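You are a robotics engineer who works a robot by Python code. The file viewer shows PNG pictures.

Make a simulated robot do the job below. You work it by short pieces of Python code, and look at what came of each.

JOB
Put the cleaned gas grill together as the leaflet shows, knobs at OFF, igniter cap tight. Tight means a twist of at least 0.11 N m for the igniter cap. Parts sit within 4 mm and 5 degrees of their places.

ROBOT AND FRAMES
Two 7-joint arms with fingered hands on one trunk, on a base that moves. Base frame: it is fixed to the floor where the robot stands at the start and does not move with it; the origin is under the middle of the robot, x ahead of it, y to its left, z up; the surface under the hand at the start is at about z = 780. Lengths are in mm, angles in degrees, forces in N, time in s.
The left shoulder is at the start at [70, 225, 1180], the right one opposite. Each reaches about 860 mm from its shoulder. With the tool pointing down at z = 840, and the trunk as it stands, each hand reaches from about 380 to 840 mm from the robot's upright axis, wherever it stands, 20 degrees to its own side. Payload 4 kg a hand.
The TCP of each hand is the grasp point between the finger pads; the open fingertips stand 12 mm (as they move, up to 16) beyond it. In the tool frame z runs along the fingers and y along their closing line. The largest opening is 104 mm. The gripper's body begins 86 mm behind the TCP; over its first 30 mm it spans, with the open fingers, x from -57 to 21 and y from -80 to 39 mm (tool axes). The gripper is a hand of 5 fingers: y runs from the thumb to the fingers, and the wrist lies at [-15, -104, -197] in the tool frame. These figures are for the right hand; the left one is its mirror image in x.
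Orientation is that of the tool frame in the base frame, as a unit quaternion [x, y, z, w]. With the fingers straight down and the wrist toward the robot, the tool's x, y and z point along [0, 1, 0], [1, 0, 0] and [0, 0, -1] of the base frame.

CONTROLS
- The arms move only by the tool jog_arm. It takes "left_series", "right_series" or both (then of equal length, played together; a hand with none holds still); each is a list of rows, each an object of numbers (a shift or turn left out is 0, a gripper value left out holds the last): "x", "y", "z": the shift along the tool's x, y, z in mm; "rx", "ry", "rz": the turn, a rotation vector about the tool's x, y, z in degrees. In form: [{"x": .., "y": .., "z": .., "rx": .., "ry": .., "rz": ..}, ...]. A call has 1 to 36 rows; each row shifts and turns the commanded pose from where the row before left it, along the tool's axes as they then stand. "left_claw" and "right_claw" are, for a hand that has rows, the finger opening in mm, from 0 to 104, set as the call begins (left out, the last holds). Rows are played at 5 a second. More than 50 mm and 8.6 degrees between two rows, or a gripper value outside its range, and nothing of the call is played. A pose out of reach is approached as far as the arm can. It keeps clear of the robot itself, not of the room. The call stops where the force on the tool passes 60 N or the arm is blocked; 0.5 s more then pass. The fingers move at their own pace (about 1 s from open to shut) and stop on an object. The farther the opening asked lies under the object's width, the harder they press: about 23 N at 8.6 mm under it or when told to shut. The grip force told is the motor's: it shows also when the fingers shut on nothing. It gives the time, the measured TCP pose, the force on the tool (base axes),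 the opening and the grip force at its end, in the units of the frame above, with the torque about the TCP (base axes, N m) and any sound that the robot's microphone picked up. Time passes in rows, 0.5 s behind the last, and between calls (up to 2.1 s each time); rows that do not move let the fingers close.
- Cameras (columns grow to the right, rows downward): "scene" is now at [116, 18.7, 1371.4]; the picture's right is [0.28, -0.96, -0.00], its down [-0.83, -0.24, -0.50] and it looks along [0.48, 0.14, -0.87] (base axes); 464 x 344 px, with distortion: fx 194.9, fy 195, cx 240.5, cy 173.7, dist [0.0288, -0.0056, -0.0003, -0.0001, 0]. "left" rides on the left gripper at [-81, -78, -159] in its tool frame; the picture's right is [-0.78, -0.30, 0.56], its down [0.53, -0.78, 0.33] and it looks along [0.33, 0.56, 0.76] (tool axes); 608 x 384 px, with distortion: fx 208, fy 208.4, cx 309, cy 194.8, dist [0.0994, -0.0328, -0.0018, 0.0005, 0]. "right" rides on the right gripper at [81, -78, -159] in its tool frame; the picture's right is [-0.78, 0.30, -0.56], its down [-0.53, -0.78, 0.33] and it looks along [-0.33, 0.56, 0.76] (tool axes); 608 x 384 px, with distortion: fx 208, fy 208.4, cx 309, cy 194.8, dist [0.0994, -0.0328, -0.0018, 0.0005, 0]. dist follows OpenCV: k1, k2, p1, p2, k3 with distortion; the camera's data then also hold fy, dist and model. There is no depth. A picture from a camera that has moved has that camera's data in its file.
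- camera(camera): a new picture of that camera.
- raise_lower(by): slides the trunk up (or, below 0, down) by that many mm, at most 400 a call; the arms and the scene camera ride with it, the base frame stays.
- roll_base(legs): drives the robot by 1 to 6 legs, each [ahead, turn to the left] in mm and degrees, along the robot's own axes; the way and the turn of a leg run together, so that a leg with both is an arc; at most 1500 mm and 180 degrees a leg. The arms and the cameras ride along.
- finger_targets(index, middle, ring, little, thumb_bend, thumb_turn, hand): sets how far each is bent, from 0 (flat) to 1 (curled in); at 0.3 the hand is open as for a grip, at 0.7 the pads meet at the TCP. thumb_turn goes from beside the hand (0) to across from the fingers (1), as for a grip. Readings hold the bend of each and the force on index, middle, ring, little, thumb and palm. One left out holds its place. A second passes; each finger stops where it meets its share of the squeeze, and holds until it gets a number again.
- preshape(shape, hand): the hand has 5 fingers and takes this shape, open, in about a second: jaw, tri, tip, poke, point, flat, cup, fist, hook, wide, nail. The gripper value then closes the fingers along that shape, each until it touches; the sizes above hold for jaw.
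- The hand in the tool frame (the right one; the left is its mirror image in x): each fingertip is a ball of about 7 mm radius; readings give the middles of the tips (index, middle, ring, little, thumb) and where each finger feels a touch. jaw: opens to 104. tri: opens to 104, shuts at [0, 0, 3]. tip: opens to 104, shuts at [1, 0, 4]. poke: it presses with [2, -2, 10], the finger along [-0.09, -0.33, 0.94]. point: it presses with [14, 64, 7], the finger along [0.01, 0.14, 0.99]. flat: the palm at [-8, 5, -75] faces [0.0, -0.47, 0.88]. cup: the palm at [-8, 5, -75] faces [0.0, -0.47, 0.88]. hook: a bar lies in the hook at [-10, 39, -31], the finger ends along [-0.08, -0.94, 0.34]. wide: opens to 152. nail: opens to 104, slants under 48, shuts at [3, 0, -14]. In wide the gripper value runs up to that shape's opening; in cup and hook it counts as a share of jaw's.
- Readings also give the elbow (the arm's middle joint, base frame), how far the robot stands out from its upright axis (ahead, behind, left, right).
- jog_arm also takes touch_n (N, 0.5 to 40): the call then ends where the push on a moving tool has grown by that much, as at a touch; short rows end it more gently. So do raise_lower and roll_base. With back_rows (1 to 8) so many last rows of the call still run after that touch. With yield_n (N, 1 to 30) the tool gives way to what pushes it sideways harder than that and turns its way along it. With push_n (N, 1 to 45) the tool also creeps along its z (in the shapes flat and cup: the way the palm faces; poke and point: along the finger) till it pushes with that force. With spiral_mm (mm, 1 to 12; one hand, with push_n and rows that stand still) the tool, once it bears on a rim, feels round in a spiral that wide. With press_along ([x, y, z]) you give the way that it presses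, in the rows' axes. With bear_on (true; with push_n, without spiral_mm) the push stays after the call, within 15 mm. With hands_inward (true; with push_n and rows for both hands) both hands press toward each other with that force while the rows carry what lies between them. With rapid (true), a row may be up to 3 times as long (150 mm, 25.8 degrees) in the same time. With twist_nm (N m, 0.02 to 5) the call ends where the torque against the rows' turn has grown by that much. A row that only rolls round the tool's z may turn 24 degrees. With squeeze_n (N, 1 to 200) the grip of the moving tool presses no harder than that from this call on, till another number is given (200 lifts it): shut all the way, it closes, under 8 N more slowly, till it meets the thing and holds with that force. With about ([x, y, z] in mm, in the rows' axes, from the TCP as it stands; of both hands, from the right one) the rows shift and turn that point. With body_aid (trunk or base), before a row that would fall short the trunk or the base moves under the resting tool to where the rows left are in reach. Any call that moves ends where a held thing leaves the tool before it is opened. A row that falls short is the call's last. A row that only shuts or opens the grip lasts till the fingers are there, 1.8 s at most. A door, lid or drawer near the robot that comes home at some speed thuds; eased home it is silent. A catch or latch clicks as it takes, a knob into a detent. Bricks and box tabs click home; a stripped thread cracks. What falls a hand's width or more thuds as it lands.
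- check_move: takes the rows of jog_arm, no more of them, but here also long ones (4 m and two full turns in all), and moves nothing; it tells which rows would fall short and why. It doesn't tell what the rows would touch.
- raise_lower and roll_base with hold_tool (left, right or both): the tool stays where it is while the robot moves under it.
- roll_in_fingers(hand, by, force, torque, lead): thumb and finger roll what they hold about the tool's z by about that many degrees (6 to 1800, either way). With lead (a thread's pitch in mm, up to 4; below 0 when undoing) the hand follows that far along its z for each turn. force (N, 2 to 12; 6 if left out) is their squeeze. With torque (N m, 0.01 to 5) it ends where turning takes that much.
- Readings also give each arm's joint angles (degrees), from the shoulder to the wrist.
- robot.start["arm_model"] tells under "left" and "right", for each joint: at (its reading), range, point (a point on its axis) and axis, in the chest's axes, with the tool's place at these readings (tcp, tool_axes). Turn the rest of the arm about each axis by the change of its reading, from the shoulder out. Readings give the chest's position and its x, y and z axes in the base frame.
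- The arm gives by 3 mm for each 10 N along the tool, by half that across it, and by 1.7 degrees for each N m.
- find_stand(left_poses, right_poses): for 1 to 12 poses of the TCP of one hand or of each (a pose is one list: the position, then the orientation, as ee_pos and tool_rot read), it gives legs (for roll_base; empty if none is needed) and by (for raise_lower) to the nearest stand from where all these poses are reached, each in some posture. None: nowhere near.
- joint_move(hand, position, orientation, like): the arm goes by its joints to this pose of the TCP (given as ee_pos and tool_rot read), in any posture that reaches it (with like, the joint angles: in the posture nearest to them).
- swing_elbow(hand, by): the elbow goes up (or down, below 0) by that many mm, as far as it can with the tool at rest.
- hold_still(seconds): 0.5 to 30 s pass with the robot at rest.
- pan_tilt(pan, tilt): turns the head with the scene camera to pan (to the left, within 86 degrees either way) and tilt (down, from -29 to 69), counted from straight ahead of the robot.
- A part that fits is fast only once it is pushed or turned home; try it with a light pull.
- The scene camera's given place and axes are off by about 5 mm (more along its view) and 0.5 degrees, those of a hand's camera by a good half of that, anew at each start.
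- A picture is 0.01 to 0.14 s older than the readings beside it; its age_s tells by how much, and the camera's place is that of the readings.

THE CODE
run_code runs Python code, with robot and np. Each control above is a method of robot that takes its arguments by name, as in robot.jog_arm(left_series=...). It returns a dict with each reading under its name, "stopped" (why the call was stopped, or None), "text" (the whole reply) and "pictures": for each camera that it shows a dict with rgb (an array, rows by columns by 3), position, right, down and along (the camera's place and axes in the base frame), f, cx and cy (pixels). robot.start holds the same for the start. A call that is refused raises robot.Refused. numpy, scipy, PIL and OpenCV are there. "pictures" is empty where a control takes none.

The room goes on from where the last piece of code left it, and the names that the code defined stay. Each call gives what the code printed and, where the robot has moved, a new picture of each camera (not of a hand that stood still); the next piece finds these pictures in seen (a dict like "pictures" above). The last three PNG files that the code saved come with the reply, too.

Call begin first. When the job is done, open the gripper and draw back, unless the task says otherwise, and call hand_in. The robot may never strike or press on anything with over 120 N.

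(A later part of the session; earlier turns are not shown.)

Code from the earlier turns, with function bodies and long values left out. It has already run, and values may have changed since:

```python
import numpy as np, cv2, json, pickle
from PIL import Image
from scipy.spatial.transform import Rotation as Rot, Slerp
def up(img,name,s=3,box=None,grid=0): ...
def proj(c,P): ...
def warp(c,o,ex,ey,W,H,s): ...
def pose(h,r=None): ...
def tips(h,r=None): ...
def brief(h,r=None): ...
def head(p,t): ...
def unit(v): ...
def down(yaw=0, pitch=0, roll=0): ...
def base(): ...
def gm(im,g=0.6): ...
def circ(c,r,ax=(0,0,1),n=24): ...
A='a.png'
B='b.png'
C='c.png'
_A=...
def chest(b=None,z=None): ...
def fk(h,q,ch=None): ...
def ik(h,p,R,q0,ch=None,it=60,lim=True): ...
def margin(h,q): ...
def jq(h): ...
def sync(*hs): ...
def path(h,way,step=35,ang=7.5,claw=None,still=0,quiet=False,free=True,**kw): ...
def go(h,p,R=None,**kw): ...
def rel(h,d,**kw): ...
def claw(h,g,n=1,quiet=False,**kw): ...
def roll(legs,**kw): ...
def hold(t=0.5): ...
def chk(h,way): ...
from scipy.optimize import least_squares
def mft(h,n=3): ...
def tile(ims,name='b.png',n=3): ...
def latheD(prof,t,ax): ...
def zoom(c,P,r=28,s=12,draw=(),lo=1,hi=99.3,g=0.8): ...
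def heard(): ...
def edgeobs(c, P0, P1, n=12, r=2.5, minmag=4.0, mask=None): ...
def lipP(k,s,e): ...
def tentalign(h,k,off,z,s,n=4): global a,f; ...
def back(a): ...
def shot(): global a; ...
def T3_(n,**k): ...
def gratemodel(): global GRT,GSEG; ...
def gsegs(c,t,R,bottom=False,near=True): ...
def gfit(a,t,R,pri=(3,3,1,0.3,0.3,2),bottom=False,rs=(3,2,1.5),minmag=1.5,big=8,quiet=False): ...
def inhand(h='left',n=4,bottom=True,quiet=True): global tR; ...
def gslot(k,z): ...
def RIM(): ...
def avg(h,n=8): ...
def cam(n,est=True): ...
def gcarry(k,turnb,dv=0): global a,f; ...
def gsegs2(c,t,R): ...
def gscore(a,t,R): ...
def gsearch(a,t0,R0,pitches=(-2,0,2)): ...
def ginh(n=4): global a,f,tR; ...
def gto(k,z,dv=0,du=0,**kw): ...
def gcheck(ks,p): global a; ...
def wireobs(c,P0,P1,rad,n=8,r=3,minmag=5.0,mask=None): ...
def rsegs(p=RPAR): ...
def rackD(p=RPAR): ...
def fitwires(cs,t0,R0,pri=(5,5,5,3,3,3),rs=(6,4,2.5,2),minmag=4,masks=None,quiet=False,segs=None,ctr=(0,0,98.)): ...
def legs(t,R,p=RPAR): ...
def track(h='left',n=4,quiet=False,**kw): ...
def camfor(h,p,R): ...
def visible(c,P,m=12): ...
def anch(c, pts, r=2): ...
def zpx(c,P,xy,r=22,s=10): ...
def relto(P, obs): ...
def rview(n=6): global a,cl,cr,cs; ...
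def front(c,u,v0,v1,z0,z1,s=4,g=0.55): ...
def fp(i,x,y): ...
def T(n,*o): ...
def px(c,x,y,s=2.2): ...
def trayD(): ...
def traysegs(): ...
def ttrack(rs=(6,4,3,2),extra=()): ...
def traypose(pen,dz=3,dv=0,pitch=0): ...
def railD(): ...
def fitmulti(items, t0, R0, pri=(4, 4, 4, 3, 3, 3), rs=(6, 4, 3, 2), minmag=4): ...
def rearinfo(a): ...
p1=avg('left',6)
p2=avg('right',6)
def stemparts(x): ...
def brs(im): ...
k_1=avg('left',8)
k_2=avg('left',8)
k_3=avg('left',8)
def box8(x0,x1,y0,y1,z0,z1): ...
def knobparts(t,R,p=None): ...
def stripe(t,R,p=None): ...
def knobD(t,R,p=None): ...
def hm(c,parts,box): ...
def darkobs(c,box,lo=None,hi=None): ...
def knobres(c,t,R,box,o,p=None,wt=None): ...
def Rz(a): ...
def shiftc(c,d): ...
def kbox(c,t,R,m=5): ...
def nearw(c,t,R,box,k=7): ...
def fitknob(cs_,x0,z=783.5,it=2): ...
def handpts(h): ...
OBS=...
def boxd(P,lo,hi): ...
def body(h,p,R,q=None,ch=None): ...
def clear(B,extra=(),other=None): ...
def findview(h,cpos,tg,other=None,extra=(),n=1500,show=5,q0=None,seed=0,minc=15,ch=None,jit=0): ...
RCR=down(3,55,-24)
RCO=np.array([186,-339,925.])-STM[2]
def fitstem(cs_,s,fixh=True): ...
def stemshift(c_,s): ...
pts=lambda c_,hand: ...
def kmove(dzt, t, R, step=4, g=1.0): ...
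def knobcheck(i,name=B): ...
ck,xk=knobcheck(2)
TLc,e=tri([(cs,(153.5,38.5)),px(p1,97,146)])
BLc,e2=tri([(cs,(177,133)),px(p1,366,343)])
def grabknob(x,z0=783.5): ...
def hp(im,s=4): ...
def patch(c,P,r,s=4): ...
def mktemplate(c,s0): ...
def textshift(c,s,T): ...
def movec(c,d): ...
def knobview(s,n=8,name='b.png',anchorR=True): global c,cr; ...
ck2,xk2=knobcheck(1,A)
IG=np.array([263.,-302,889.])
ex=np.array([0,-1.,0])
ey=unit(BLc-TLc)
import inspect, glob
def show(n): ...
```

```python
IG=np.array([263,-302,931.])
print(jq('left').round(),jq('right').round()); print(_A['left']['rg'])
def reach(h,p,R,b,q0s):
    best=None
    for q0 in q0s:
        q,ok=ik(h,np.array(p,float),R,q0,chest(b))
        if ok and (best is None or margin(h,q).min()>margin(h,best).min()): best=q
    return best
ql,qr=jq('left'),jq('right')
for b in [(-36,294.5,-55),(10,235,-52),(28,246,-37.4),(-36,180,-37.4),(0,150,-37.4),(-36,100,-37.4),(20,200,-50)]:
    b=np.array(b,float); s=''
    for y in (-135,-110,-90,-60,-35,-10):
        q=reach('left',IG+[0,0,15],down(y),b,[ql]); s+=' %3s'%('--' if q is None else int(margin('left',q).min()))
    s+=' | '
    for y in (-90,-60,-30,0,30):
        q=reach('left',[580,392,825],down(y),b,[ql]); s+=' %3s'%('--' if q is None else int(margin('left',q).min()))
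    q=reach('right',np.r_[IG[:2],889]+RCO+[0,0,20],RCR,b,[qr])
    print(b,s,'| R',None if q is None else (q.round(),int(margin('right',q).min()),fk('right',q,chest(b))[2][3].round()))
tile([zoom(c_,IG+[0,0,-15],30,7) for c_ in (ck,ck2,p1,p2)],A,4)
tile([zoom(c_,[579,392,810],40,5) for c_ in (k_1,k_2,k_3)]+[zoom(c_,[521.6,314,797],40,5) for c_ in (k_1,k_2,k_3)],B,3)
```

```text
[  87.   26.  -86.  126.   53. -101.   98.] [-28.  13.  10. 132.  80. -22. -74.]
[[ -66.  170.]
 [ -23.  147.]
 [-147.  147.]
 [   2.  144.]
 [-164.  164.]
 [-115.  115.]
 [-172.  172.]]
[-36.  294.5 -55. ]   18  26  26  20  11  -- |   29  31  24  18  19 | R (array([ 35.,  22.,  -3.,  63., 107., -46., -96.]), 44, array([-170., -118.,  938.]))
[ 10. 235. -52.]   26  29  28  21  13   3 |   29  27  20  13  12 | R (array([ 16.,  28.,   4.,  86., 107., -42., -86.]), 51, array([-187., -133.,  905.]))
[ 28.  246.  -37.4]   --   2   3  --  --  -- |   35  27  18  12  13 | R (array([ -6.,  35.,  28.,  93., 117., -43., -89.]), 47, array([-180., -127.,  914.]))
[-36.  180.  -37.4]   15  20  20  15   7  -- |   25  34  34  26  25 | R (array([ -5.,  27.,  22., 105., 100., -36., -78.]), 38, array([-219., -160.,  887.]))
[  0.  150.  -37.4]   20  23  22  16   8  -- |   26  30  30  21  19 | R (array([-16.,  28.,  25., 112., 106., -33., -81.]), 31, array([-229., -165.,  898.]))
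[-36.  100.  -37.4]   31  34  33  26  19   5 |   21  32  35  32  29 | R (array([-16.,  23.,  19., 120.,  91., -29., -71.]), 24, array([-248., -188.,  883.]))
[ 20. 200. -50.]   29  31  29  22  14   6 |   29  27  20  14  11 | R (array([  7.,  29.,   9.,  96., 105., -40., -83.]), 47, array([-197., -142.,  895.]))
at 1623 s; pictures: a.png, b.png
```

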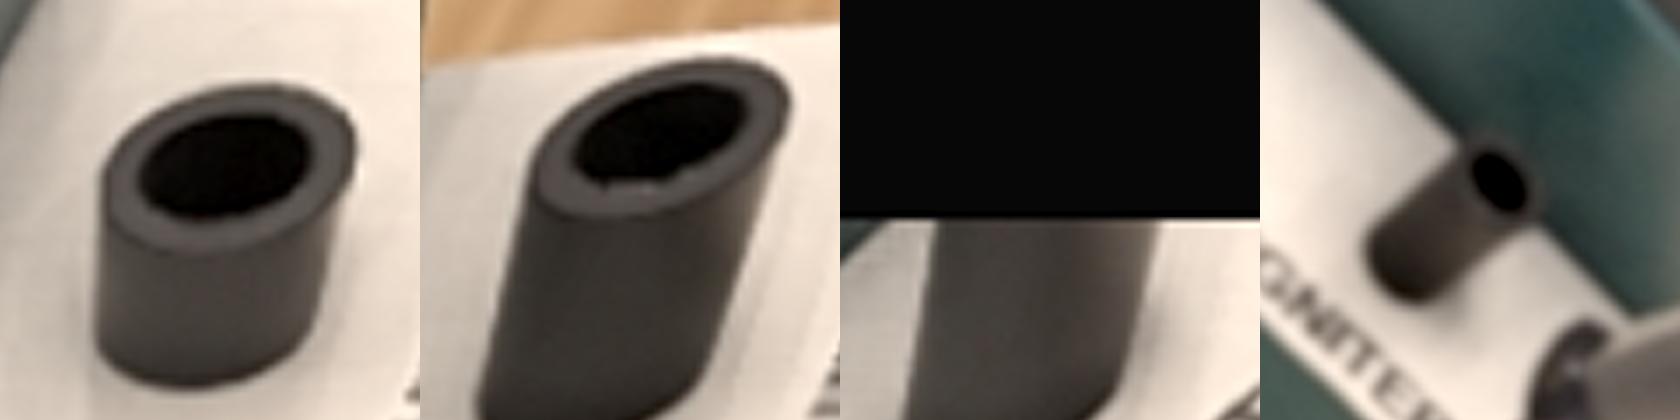

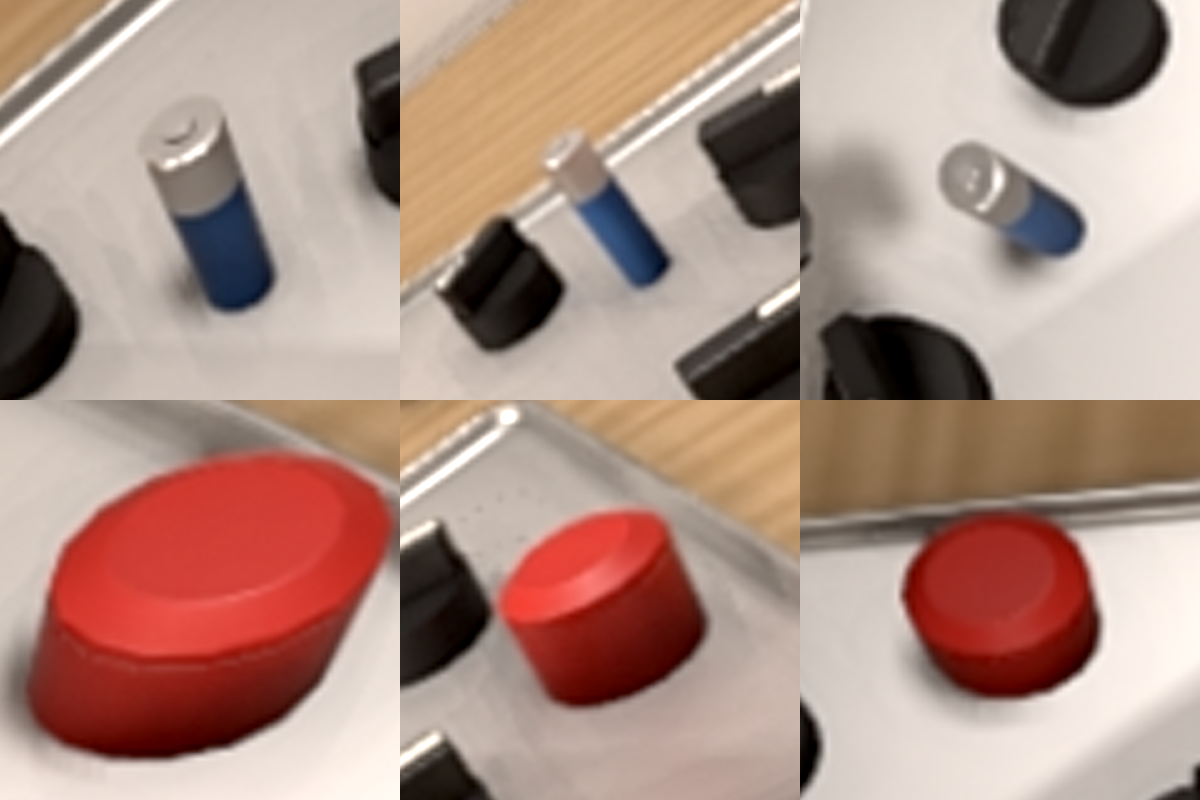

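```python
rel('left',[0,0,35],quiet=True); brief('left')
r=roll([[0,-22],[110,0],[0,9.4]]); print(r['stopped'],base()); sync('left','right'); brief('left'); brief('right')
head(25,55); sc=cam('scene'); up(gm(sc,0.8),A,2)
```

```text
L t 1623.8 stop: None | p [ 339.    51.8 1026. ] z [-0. -0. -1.] y [ 0.82 -0.57 -0.  ] F [ 0.9 -0.1  0.1] T [-0.02  0.03 -0.01] gap 23.6 grip 0.1 ff [0.0, 0.1, 0.0, 0.0, 0.1, 0.0] elb [ 477.  347. 1193.]
   >> left joints allow a turn about the tool's z of: [250.0, -110.0]
base [ 22.04 202.39 -50.  ] None chest z 1181.7 [] elbows [ 530.  139. 1193.] [-253.   58.  893.]
None [ 22.04 202.39 -50.  ]
L t 1627.4 stop: None | p [ 329.3 -118.6 1025.3] z [-0. -0. -1.] y [ 0.67 -0.74  0.  ] F [ 0.  -0.4  0. ] T [0.02 0.01 0.01] gap 23.6 grip 0.1 ff [0.1, 0.0, 0.1, 0.0, 0.1, 0.1] elb [ 530.  139. 1193.]
R t 1627.4 stop: None | p [ 144.6 -273.   925.8] z [ 0.67 -0.52 -0.53] y [ 0.56 -0.1   0.82] F [-0.3 -0.9 -0.2] T [-0.02 -0.01  0.03] gap 23.0 grip 0.0 ff [0.0, 0.0, 0.1, 0.1, 0.1, 0.0] elb [-253.   58.  893.]
at 1628 s; pictures: scene, right, left, a.png
```

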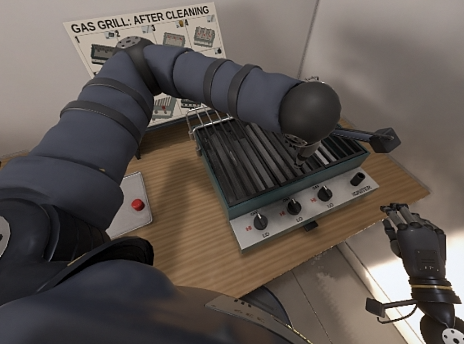

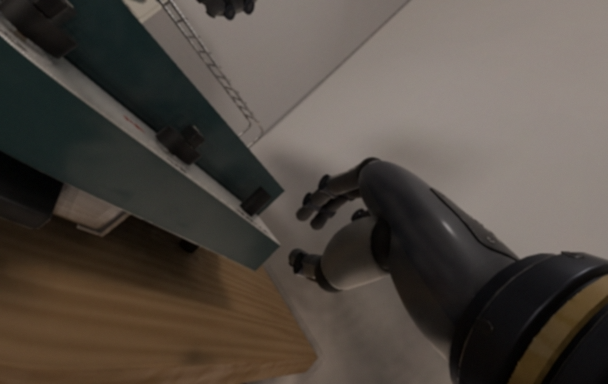

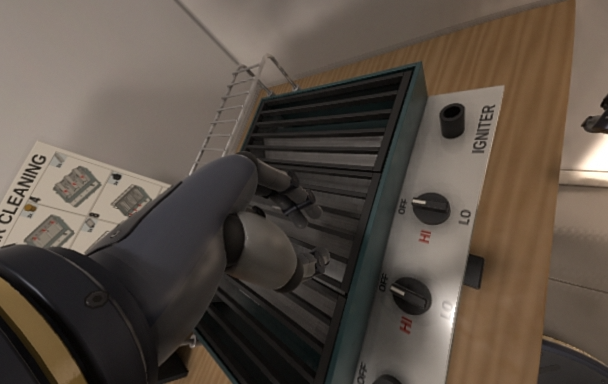

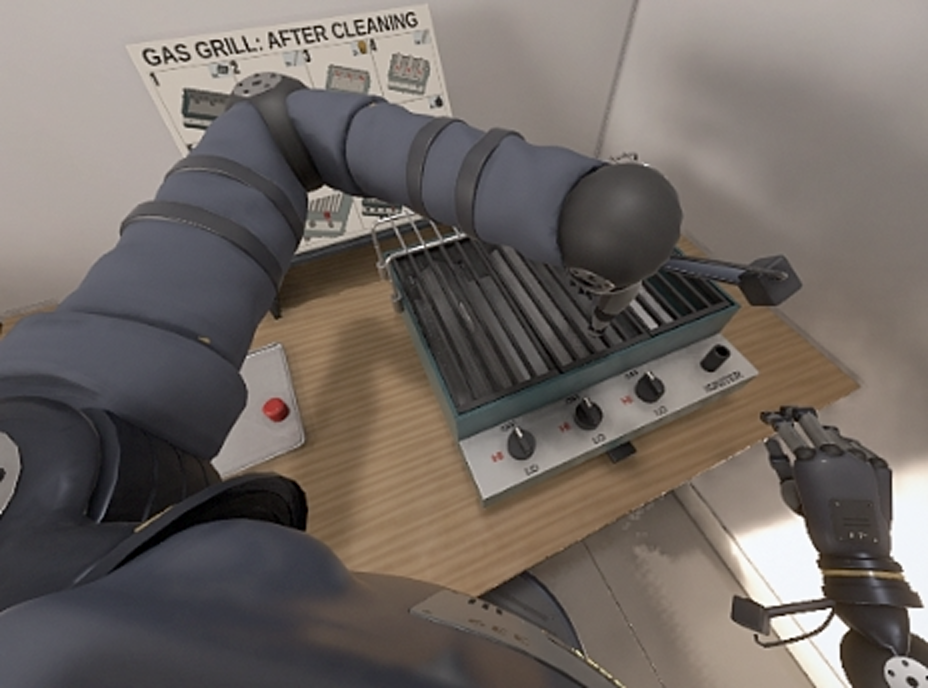

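```python
pR=np.r_[IG[:2],889]+RCO+[-5,0,22]
r=chk('right',[(pR,RCR)])
r=chk('left',[([325,-255,1000],down(-40))])
print(clear(body('right',pR,RCR)), clear(body('left',[325,-255,1000],down(-40)),other=body('right',pR,RCR)))
for P,R in (([325,-255,1000],down(-40)),([263,-302,985],down(-91)),([263,-302,985],down(-125))):
    c_=camfor('left',P,R); print(c_['position'].round(),proj(c_,IG).round(),visible(c_,IG))
```

```text
every row is in reach
every row is in reach
96.65082988317634 30.0
[ 216. -268. 1153.] [419. 227.] True
[ 185. -225. 1138.] [338. 243.] False
[ 241. -195. 1138.] [338. 243.] False
at 1628 s; pictures: scene
```

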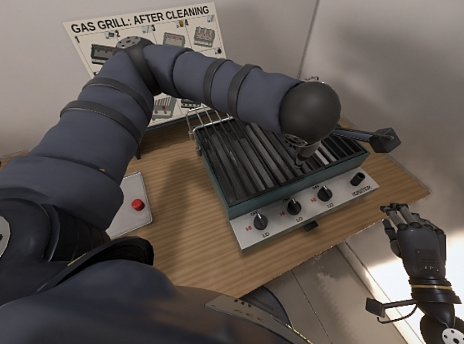

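```python
go('right',pR,RCR,step=25,ang=6)
go('left',[345,-275,990],down(-40),step=25,ang=6); hold(0.5); i1=avg('left',6); ir=avg('right',6)
go('left',[263,-302,985],down(-91),step=20,ang=6); hold(0.5); i2=avg('left',6); ir2=avg('right',6)
print(i1['position'].round(),i2['position'].round(),ir['position'].round())
D=latheD([(0,11,42,11),(42,7.7,42,7.7)],np.r_[IG[:2],889],[0,0,1])
tile([zoom(c_,IG+[0,0,-15],36,7) for c_ in (i1,i2,ir2)]+[zoom(c_,IG+[0,0,-15],36,7,D) for c_ in (i1,i2,ir2)],A,3)
```

```text
R t 1630.4 stop: None | p [ 180.5 -449.7  948.3] z [ 0.77 -0.37 -0.52] y [0.57 0.03 0.82] F [ 0.1 -0.8 -0.7] T [-0.01  0.    0.02] gap 23.0 grip 0.0 ff [0.1, 0.1, 0.0, 0.0, 0.0, 0.0] elb [-193. -133.  894.]
   >> right joints allow a turn about the tool's z of: [30.0, -270.0]
L t 1632.3 stop: None | p [ 345.8 -274.3  990.1] z [-0.  0. -1.] y [ 0.76 -0.65 -0.  ] F [ 0.3 -0.5 -0.3] T [ 0.01  0.04 -0.01] gap 23.6 grip 0.0 ff [0.1, 0.0, 0.0, 0.0, 0.1, 0.0] elb [ 466.   52. 1175.]
   >> left joints allow a turn about the tool's z of: [150.0, -70.0]
L t 1635.0 stop: None | p [ 262.4 -300.2  984.2] z [ 0. -0. -1.] y [-0.02 -1.    0.  ] F [0.6 0.1 0.5] T [-0.01  0.02  0.04] gap 23.6 grip 0.0 ff [0.0, 0.0, 0.0, 0.0, 0.1, 0.1] elb [ 465.   54. 1166.]
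   >> left joints allow a turn about the tool's z of: [90.0, -90.0]
[ 236. -287. 1142.] [ 184. -222. 1136.] [  38. -314.  951.]
at 1635 s; pictures: scene, right, left, a.png
```

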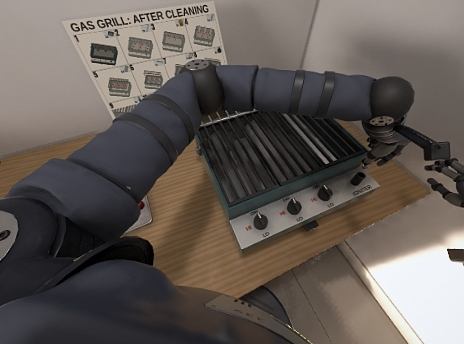

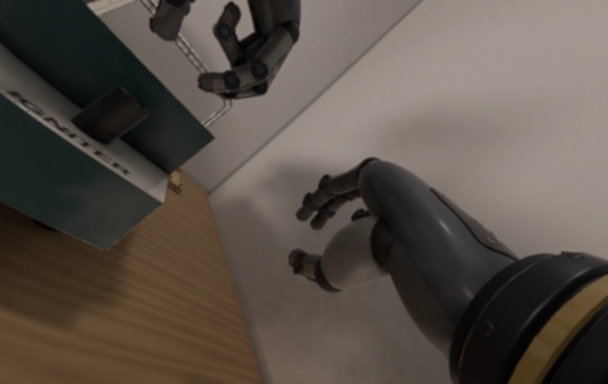

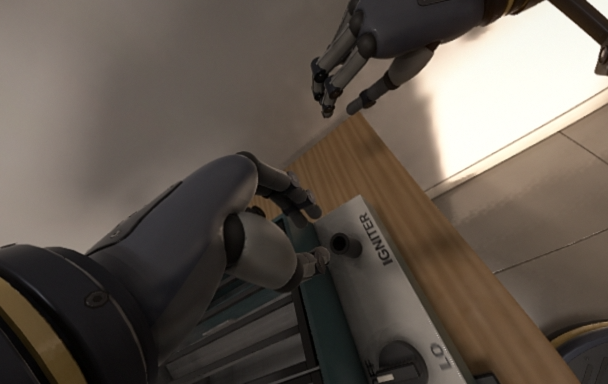

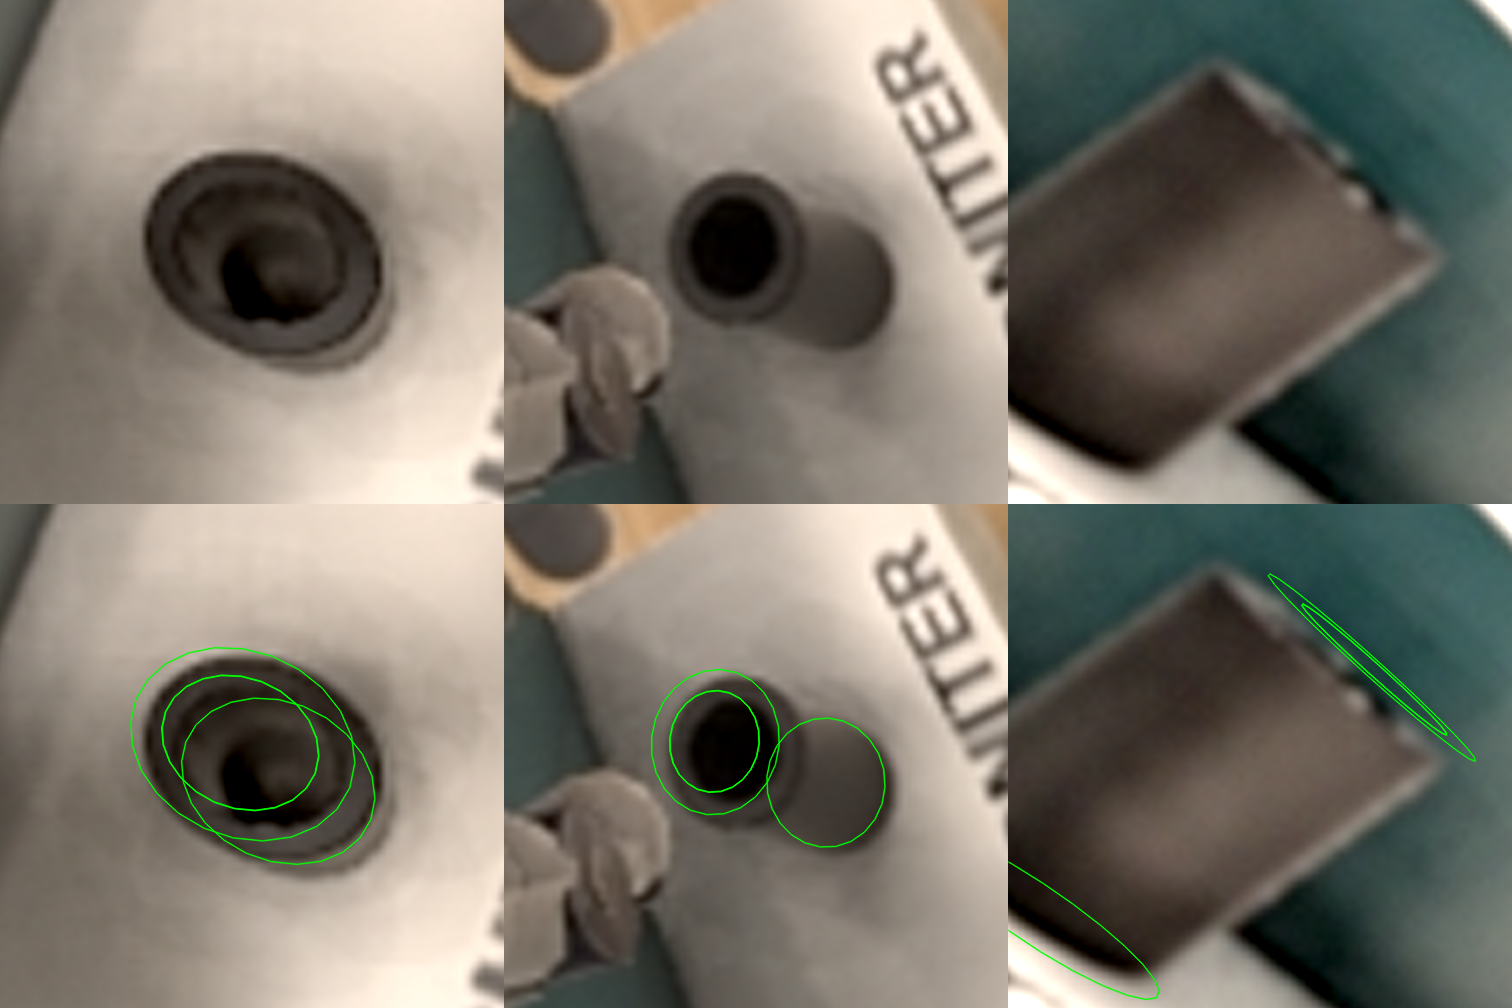

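```python
src='''
def frame(ax):
    ax=unit(ax); e=unit(np.array([1,0,0.])-ax*ax[0]); return np.array([e,np.cross(ax,e),ax]).T
def lfeat(c,t,ax,f):
    # f: ('arc',r,z,a0,a1,n) angles from the direction toward the camera ; ('sil',r,z0,z1,side,n)
    M=frame(ax); v=M.T@(c['position']-t); az=np.arctan2(v[1],v[0])
    if f[0]=='arc':
        _,r,z,a0,a1,n=f; a=az+np.radians(np.linspace(a0,a1,n)); P=np.c_[r*np.cos(a),r*np.sin(a),np.full(n,z)]; T=np.c_[-np.sin(a),np.cos(a),np.zeros(n)]
    else:
        _,r,z0,z1,s,n=f; a=az+s*np.arccos(r/np.hypot(v[0],v[1])); P=np.c_[np.full(n,r*np.cos(a)),np.full(n,r*np.sin(a)),np.linspace(z0,z1,n)]; T=np.tile([0,0,1.],(n,1))
    return t+P@M.T,T@M.T
def lfit(model,x0,pri,rs=(4,3,2,1.5),minmag=2,quiet=False):
    # model(x) -> list of (cam,t,ax,feats,w)
    x0=np.array(x0,float); x=x0.copy(); pri=np.array(pri,float)
    def pts(x):
        o=[]
        for c,t,ax,fs,w in model(x):
            L=[lfeat(c,t,ax,f) for f in fs]; o.append((c,np.vstack([l[0] for l in L]),np.vstack([l[1] for l in L]),w))
        return o
    for r in rs:
        E=[]
        for c,P,T,w in pts(x):
            I=[];Q=[];N=[]
            for i in range(len(P)):
                e=edgeobs(c,P[i],P[i]+T[i]*0.01,1,r,minmag)
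                if e: I.append(i);Q.append(e[0][1]);N.append(e[0][2])
            E.append((np.array(I,int),np.array(Q).reshape(-1,2),np.array(N).reshape(-1,2)))
        def f(x): return np.concatenate([w*((proj(c,P[I])-Q)*N).sum(1) for (c,P,T,w),(I,Q,N) in zip(pts(x),E)]+[(x-x0)/pri*0.5])
        x=least_squares(f,x,loss='soft_l1',f_scale=0.4).x
    if not quiet: print('lfit',x.round(2),'n',[len(e[0]) for e in E],'med',np.median(np.abs(f(x)[:-len(x)])).round(2))
    return x
def lD(c,t,ax,fs): return [lfeat(c,t,ax,f)[0] for f in fs]
'''
open('lib16.py','w').write(src); exec(src)
Z=np.array([0,0,1.])
def tubef(c,H,ro,ri):
    v=c['position']-IG; el=np.degrees(np.arctan2(v[2],np.hypot(v[0],v[1])))
    f=[('sil',ro,4,H-4,1,8),('sil',ro,4,H-4,-1,8),('arc',ro,0,-70,70,12)]
    if el>25: f+=[('arc',ro,H,110,250,14),('arc',ri,H,0,345,24)]
    else: f+=[('arc',ro,H,130,230,6)]
    if el>78: f=[('arc',ro,H,90,270,16),('arc',ri,H,0,345,24)]
    return f
cs=[i1,i2,ir2]
def mdl(x): return [(shiftc(c,x[5+2*k:7+2*k]),np.r_[x[:2],889],Z,tubef(c,*x[2:5]),1) for k,c in enumerate(cs)]
x=lfit(mdl,[261,-302.5,38,11.5,7.8,0,0,0,0,0,0],[5,5,5,2,2]+[.5]*6); xt=x
tile([zoom(m[0],IG+[0,0,-20],36,7,lD(*m[:4])) for m in mdl(x)],A,3)
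Image.fromarray(zoom(i1,IG+[0,0,-15],22,18,lo=0,hi=70)).save(B)
```

```text
lfit [ 262.6  -300.99   39.18   11.22   10.21    0.94   -1.38    0.23    0.03    0.01   -1.66] n [37, 66, 32] med 0.37
at 1635 s; pictures: a.png, b.png
```

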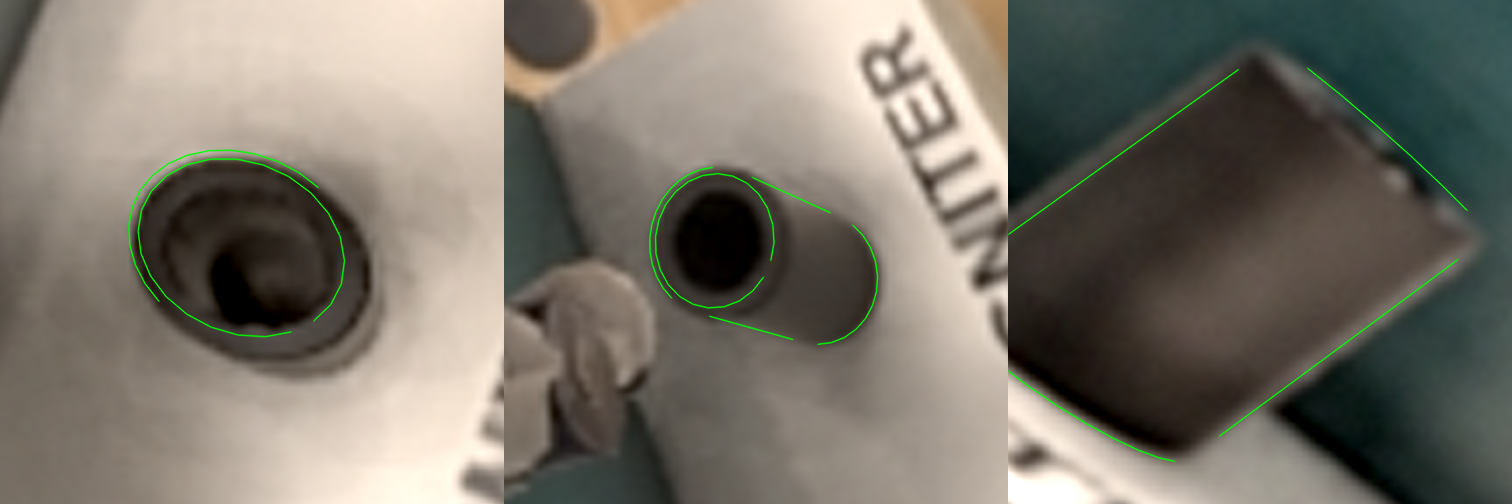

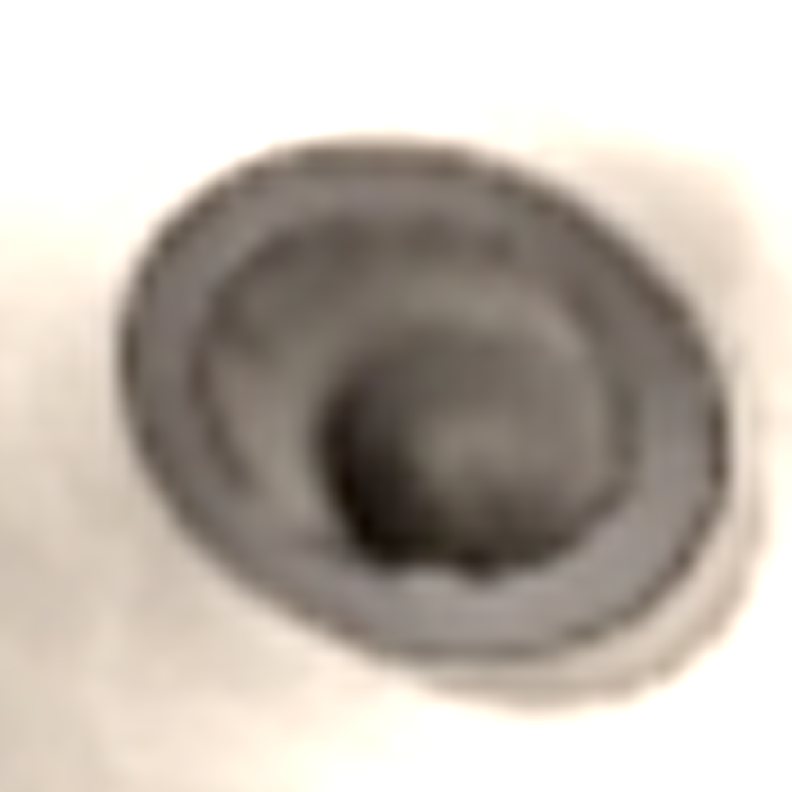

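```python
x=lfit(mdl,[260.8,-301.8,36,11.8,8.0,0.8,0,0,0,0,-1.2],[3,3,3,1,.3]+[.7]*6,rs=(2,1.5,1.2,1.2)); xt=x
tile([zoom(m[0],IG+[0,0,-20],30,8,lD(*m[:4])+[circ(np.r_[x[:2],889+zz],x[4]) for zz in ((0,) if k==0 else ())]) for k,m in enumerate(mdl(x))],A,3)
```

```text
lfit [ 262.59 -301.28   36.42   11.59    7.88    1.26   -0.1    -0.04    0.21    0.07   -1.87] n [40, 66, 34] med 0.2
at 1635 s; pictures: a.png
```

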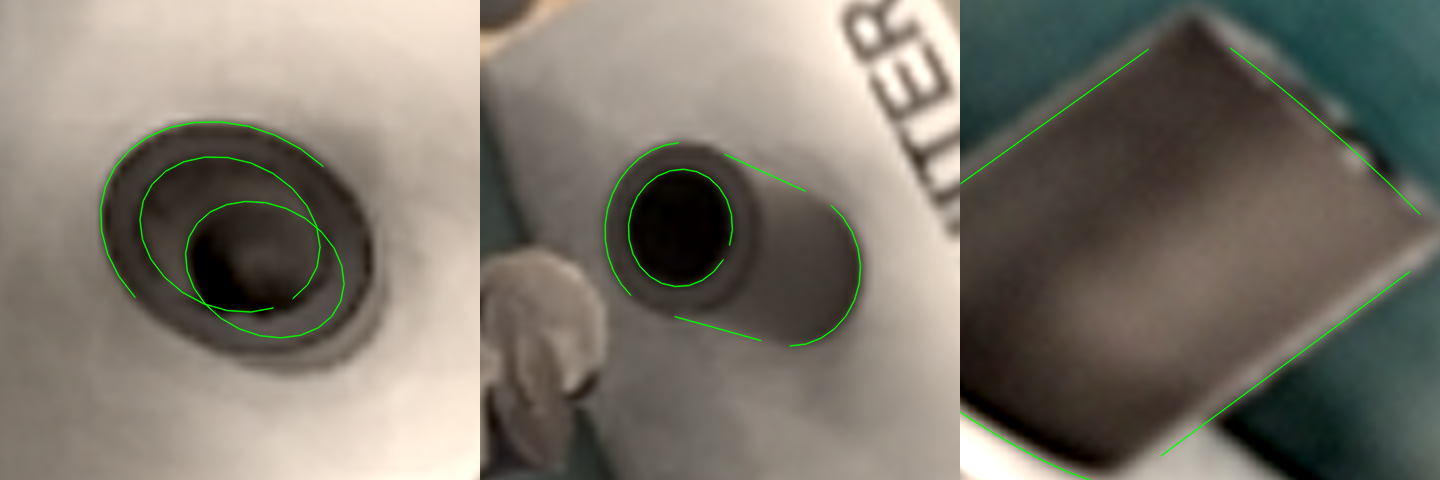

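```python
TB=np.array([262.6,-301.3,889.]); TH_=37.0
print(tips('left'))
p,R=pose('left'); print(((np.array(tips('left'))-p)@R).round(1))
def simpath(h,way,q0=None,n=8,other=None):
    q=jq(h) if q0 is None else q0; p0,R0=pose(h)
    for p1,R1 in way:
        p1=np.array(p1,float); rv=Rot.from_matrix(R1@R0.T).as_rotvec(); m=99;cl=999
        for s_ in np.linspace(0,1,n+1)[1:]:
            P=p0+(p1-p0)*s_; Q=Rot.from_rotvec(rv*s_).as_matrix()@R0; q,ok=ik(h,P,Q,q)
            m=min(m,margin(h,q).min() if ok else -1); cl=min(cl,clear(body(h,P,Q,q),other=other))
        print(p1,'m',round(m),'clr',round(cl),'q',q.round(),'elb',fk(h,q)[2][3].round()); p0,R0=p1,R1
WAY=[([275,-290,1020],down(-91)),([430,-60,1030],down(-91)),([460,130,1030],down(-91)),([560,300,980],down(-70)),([579,392,900],down(-50))]
simpath('left',WAY); r=chk('left',WAY)
```

```text
[[ 253.02 -320.24  979.54]
 [ 269.03 -319.71  980.84]
 [ 286.57 -294.59 1039.18]
 [ 298.49 -293.08 1045.38]
 [ 262.59 -280.5   981.16]]
[[ -8.7  20.    4.6]
 [  7.3  19.2   3.3]
 [ 24.4  -6.1 -55.1]
 [ 36.3  -7.8 -61.3]
 [  0.2 -19.9   2.9]]
[ 275. -290. 1020.] m 30 clr 22 q [ 90.   9. -84.  89.  66. -68.  43.] elb [ 476.   62. 1184.]
[ 430.  -60. 1030.] m 18 clr 52 q [ 89.  59. -79. 126.  79. -66.  28.] elb [ 568.  326. 1178.]
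[ 460.  130. 1030.] m 3 clr 38 q [ 88. 102. -76. 141. 100. -60.  -1.] elb [ 458.  541. 1186.]
[560. 300. 980.] m 3 clr 37 q [ 88. 131. -90. 128. 107. -55. -29.] elb [ 312.  616. 1186.]
[579. 392. 900.] m 7 clr 65 q [  89.  140. -106.  121.   99.  -41.  -27.] elb [ 259.  624. 1179.]
every row is in reach
at 1635 s; pictures: scene
```

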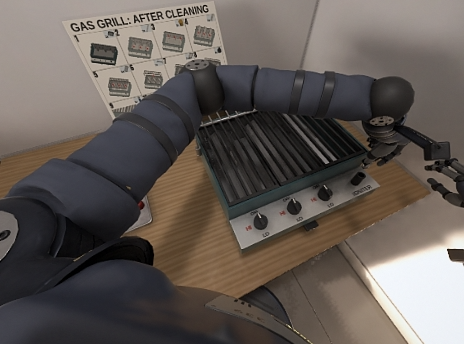

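```python
WAY=[([275,-290,1020],down(-91)),([430,-60,1035],down(-102)),([465,140,1030],down(-122)),([560,300,985],down(-105)),([579,392,905],down(-85))]
simpath('left',WAY); r=chk('left',WAY)
if 'every row is in reach' in r['text']:
    path('left',WAY,step=30,ang=6); hold(0.5); b1=avg('left',6)
    Image.fromarray(np.hstack([zoom(b1,[579,392,810],36,8),zoom(b1,[521.6,314,797],36,8)])).save(A)
```

```text
[ 275. -290. 1020.] m 30 clr 22 q [ 90.   9. -84.  89.  66. -68.  43.] elb [ 476.   62. 1184.]
[ 430.  -60. 1035.] m 22 clr 52 q [ 88.  59. -77. 122.  87. -64.  12.] elb [ 568.  327. 1176.]
[ 465.  140. 1030.] m 14 clr 40 q [ 83.  98. -73. 130. 121. -68. -42.] elb [ 477.  524. 1188.]
[560. 300. 985.] m 15 clr 43 q [ 82. 121. -86. 115. 127. -70. -68.] elb [ 366.  598. 1201.]
[579. 392. 905.] m 16 clr 77 q [  84.  131. -103.  108.  126.  -57.  -74.] elb [ 313.  615. 1195.]
every row is in reach
L t 1642.2 stop: None | p [580.5 392.1 907.6] z [-0. -0. -1.] y [ 0.09 -1.    0.  ] F [-0.7  0.1  0.1] T [-0.   -0.01 -0.04] gap 23.6 grip 0.1 ff [0.0, 0.0, 0.0, 0.1, 0.0, 0.1] elb [ 315.  616. 1197.]
   >> left joints allow a turn about the tool's z of: [140.0, -40.0]
at 1643 s; pictures: scene, left, a.png
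```

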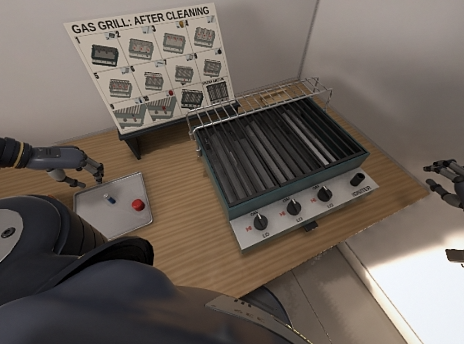

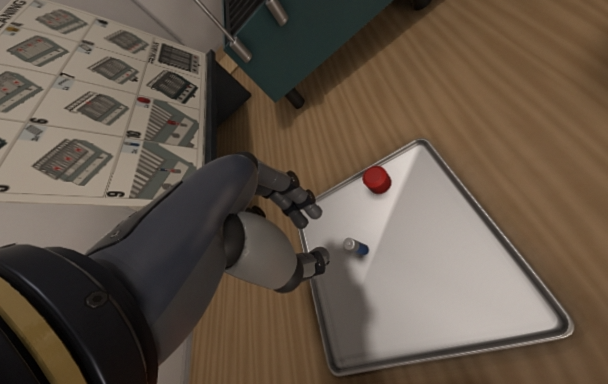

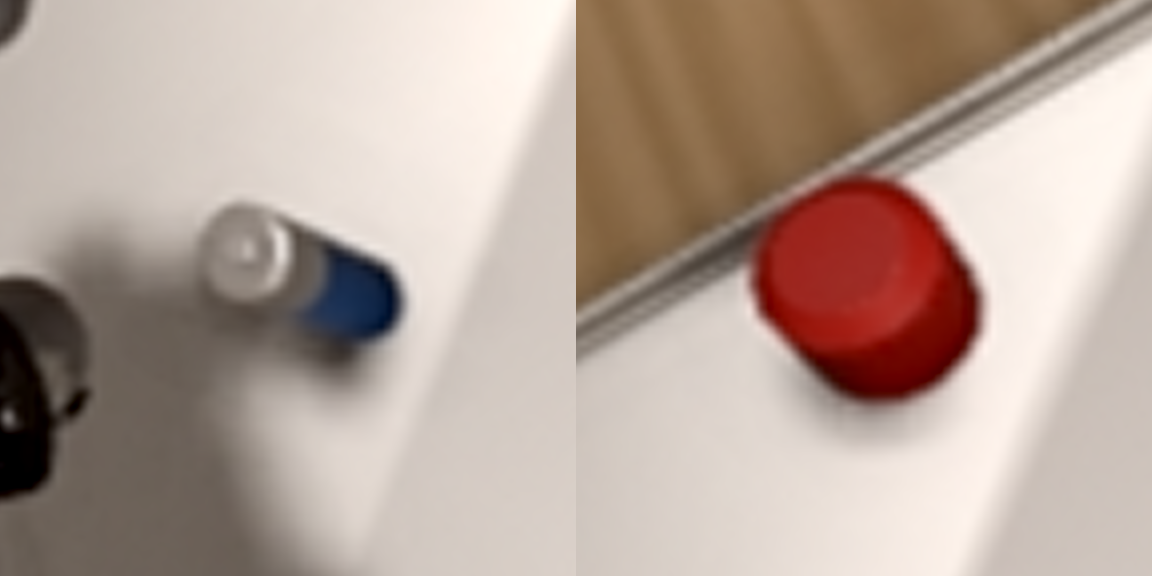

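```python
def batf(c,t,r=7.1,L=49.,zb=35.,top=True):
    f=[('sil',r,4,L-4,1,10),('sil',r,4,L-4,-1,10),('arc',r,0,-70,70,10),('arc',r,zb,-60,60,8)]
    if top: f+=[('arc',r,L,115,245,8)]
    return f
cs=[k_1,k_2,k_3,b1]
def mdl(x): return [(shiftc(c,x[5+2*k:7+2*k]),np.r_[x[:2],783.5],Z,batf(c,None,*x[2:5]),1) for k,c in enumerate(cs)]
xb=lfit(mdl,[580,392,7.1,49,35]+[0]*8,[5,5,1,4,4]+[1.0]*8,rs=(3,2,1.5,1.2))
ims=[zoom(m[0],[579,392,808],30,7,lD(*m[:4])) for m in mdl(xb)]
def capf(c,r=15.,h=21.,H=25.,rt=11.):
    return [('sil',r,3,h-3,1,6),('sil',r,3,h-3,-1,6),('arc',r,0,-70,70,14),('arc',r,h,-70,70,14),('arc',rt,H,-70,70,10)]
def mdl(x): return [(shiftc(c,x[6+2*k:8+2*k]),np.r_[x[:2],783.5],Z,capf(c,*x[2:6]),1) for k,c in enumerate(cs)]
xc=lfit(mdl,[521.6,314,15,21,25,11]+[0]*8,[5,5,2,4,4,2]+[1.0]*8,rs=(3,2,1.5,1.2))
ims+=[zoom(m[0],[521.6,314,797],42,5,lD(*m[:4])) for m in mdl(xc)]
tile(ims,A,4)
o=np.array([871,286,1174.]); ey=unit(np.array([727,291,916.])-o)
im=warp(b1,o+ey*170,[0,-1,0],ey,260,135,5); Image.fromarray(gm(im,0.7)).save(B)
```

```text
lfit [576.3  390.97   6.81  47.27  32.9   -0.67   0.05  -0.54   0.28  -0.58   0.52  -0.31  -0.42] n [46, 46, 46, 46] med 0.13
lfit [521.01 314.82  15.8   24.64  28.98  10.93  -0.63   0.17   0.1    0.54  -0.98   0.42  -0.66  -0.3 ] n [50, 50, 50, 50] med 0.14
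at 1643 s; pictures: a.png, b.png
```

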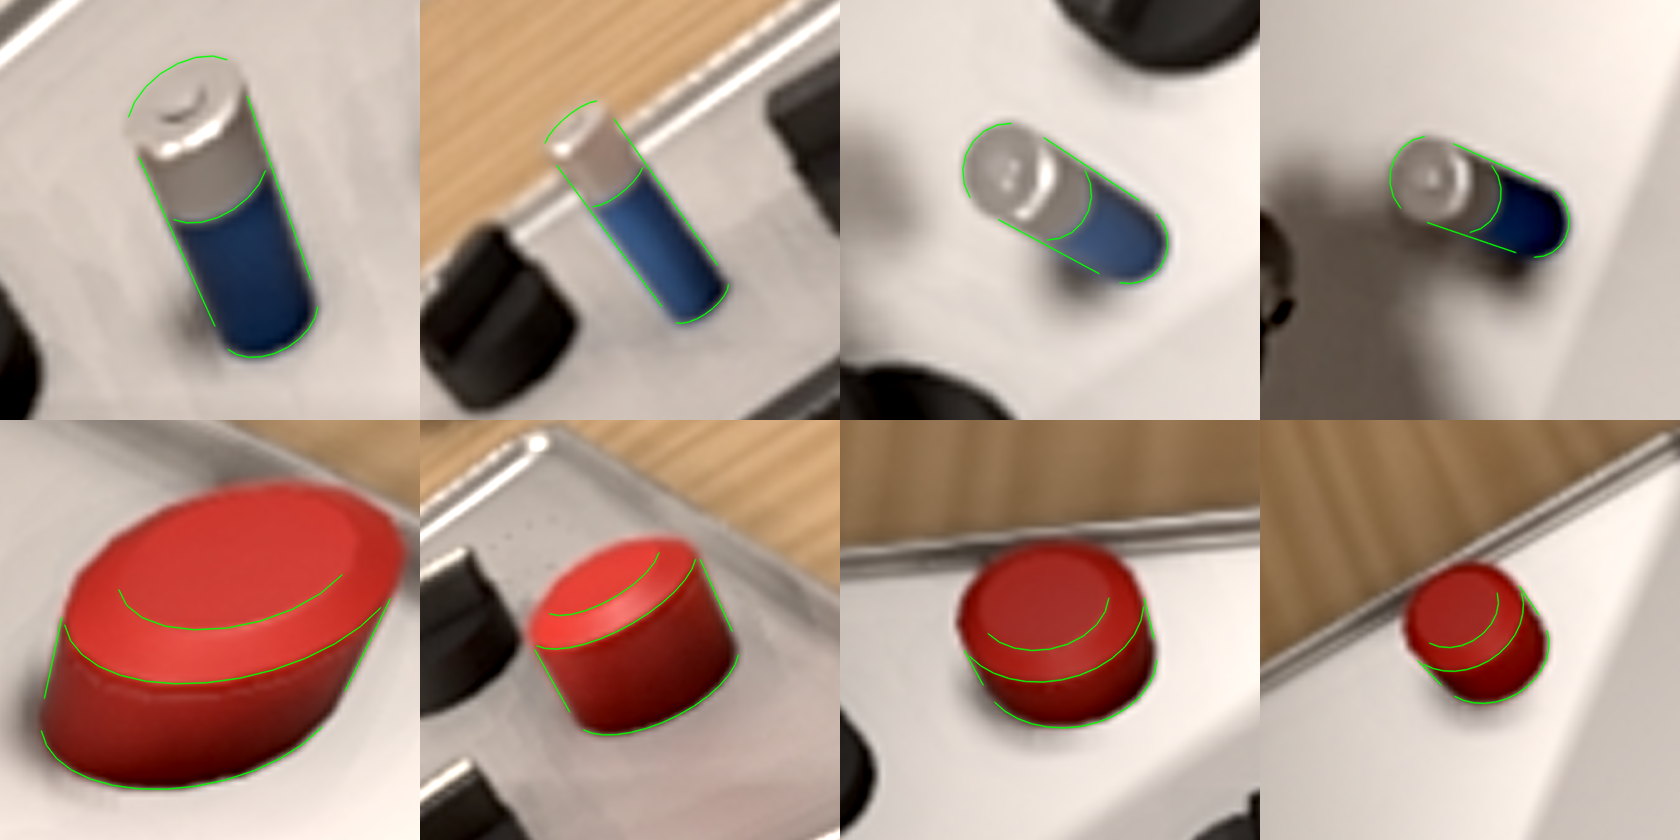

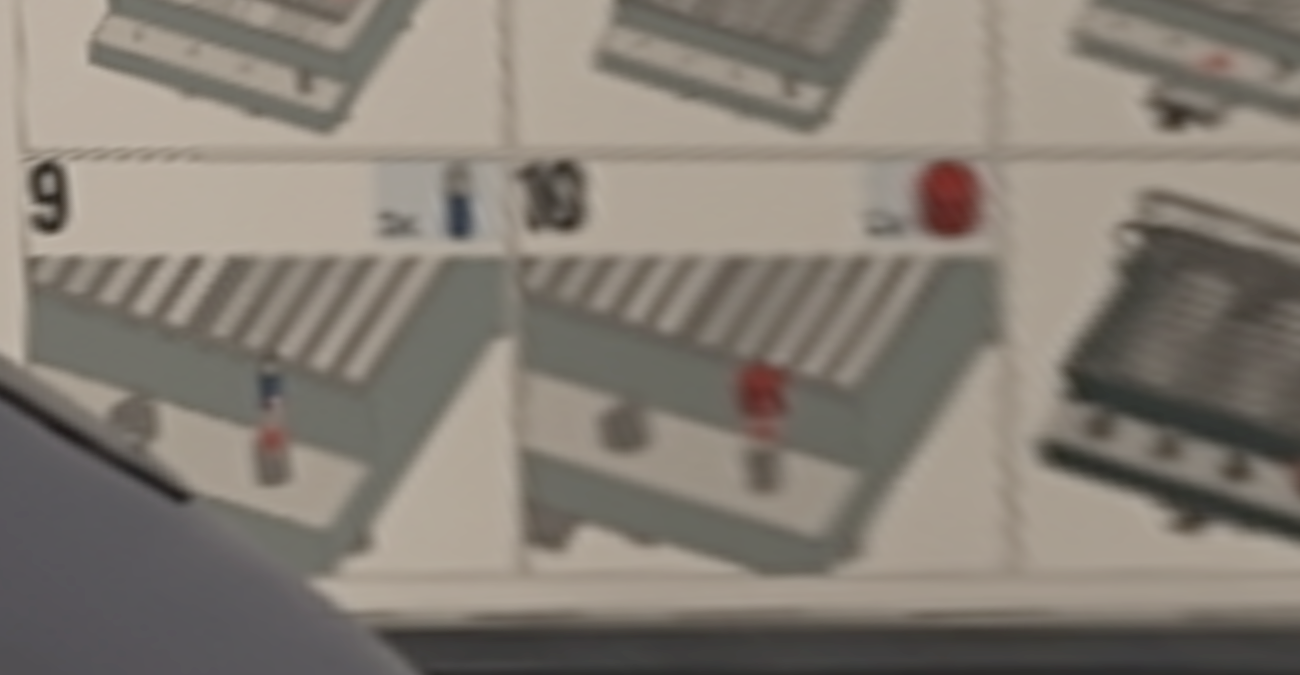

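```python
RB=down(-85); BT=np.array([-0.5,1.2,0]); BAT=np.array([576.3,391.0,783.5])
def batmeas(t0,n=6,top=True,name=A):
    hold(0.5); c=avg('left',n)
    m=lambda x:[(c,np.r_[x[:2],783.5],Z,batf(c,None,6.9,47.5,33.,top),1)]
    x=lfit(m,t0[:2],[4,4],rs=(3,2,1.5)); t=np.r_[x,783.5]; p,R=c['tool']
    print('tool',p.round(1),'battery in tool',(R.T@(t+[0,0,41]-p)).round(2))
    tile([zoom(c,t+[0,0,35],45,6),zoom(c,t+[0,0,35],45,6,lD(*m(x)[0][:4])+[[q] for q in c['tips'][[0,1,4]]])],name,2); return c,t
go('left',np.r_[BAT[:2],855]-RB@BT,RB,step=10,still=1)
b2,t=batmeas(BAT)
```

```text
L t 1644.2 stop: None | p [577.7 392.5 855.5] z [-0. -0. -1.] y [ 0.09 -1.    0.  ] F [ 0.1  0.8 -0.2] T [0.03 0.01 0.  ] gap 23.6 grip 0.1 ff [0.1, 0.0, 0.0, 0.0, 0.0, 0.0] elb [ 328.  613. 1184.]
   >> left joints allow a turn about the tool's z of: [140.0, -40.0]
lfit [576.56 391.15] n [46] med 0.29
tool [576.9 393.  855.6] battery in tool [-0.4   1.73 31.07]
at 1645 s; pictures: scene, left, a.png
```

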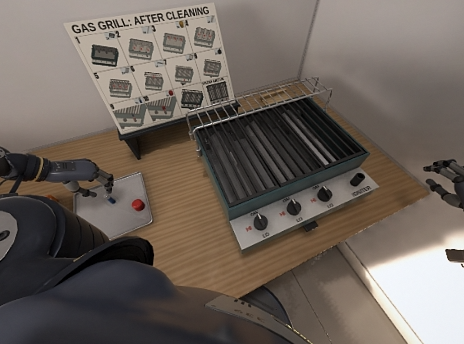

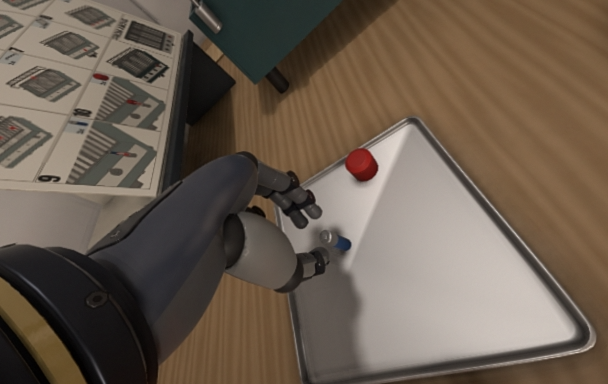

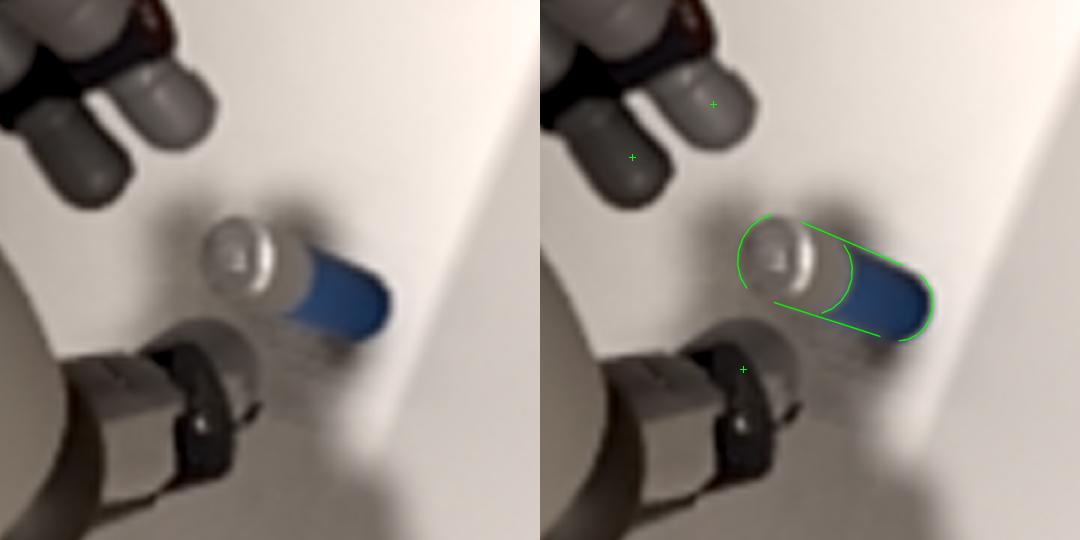

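```python
rel('left',[0,-0.3,-27.5],step=3,free=False,still=1)
b3,t=batmeas(BAT,top=False)
```

```text
L t 1647.0 stop: None | p [577.7 393.  825.5] z [-0. -0. -1.] y [ 0.09 -1.    0.  ] F [ 0.5 -0.4  0.6] T [-0.03 -0.    0.01] gap 23.6 grip 0.1 ff [0.1, 0.0, 0.0, 0.0, 0.0, 0.0] elb [ 334.  611. 1169.]
   >> left joints allow a turn about the tool's z of: [140.0, -40.0]
lfit [577.04 390.74] n [38] med 0.19
tool [576.7 392.3 826.5] battery in tool [0.22 1.61 1.98]
at 1648 s; pictures: scene, left, a.png
```

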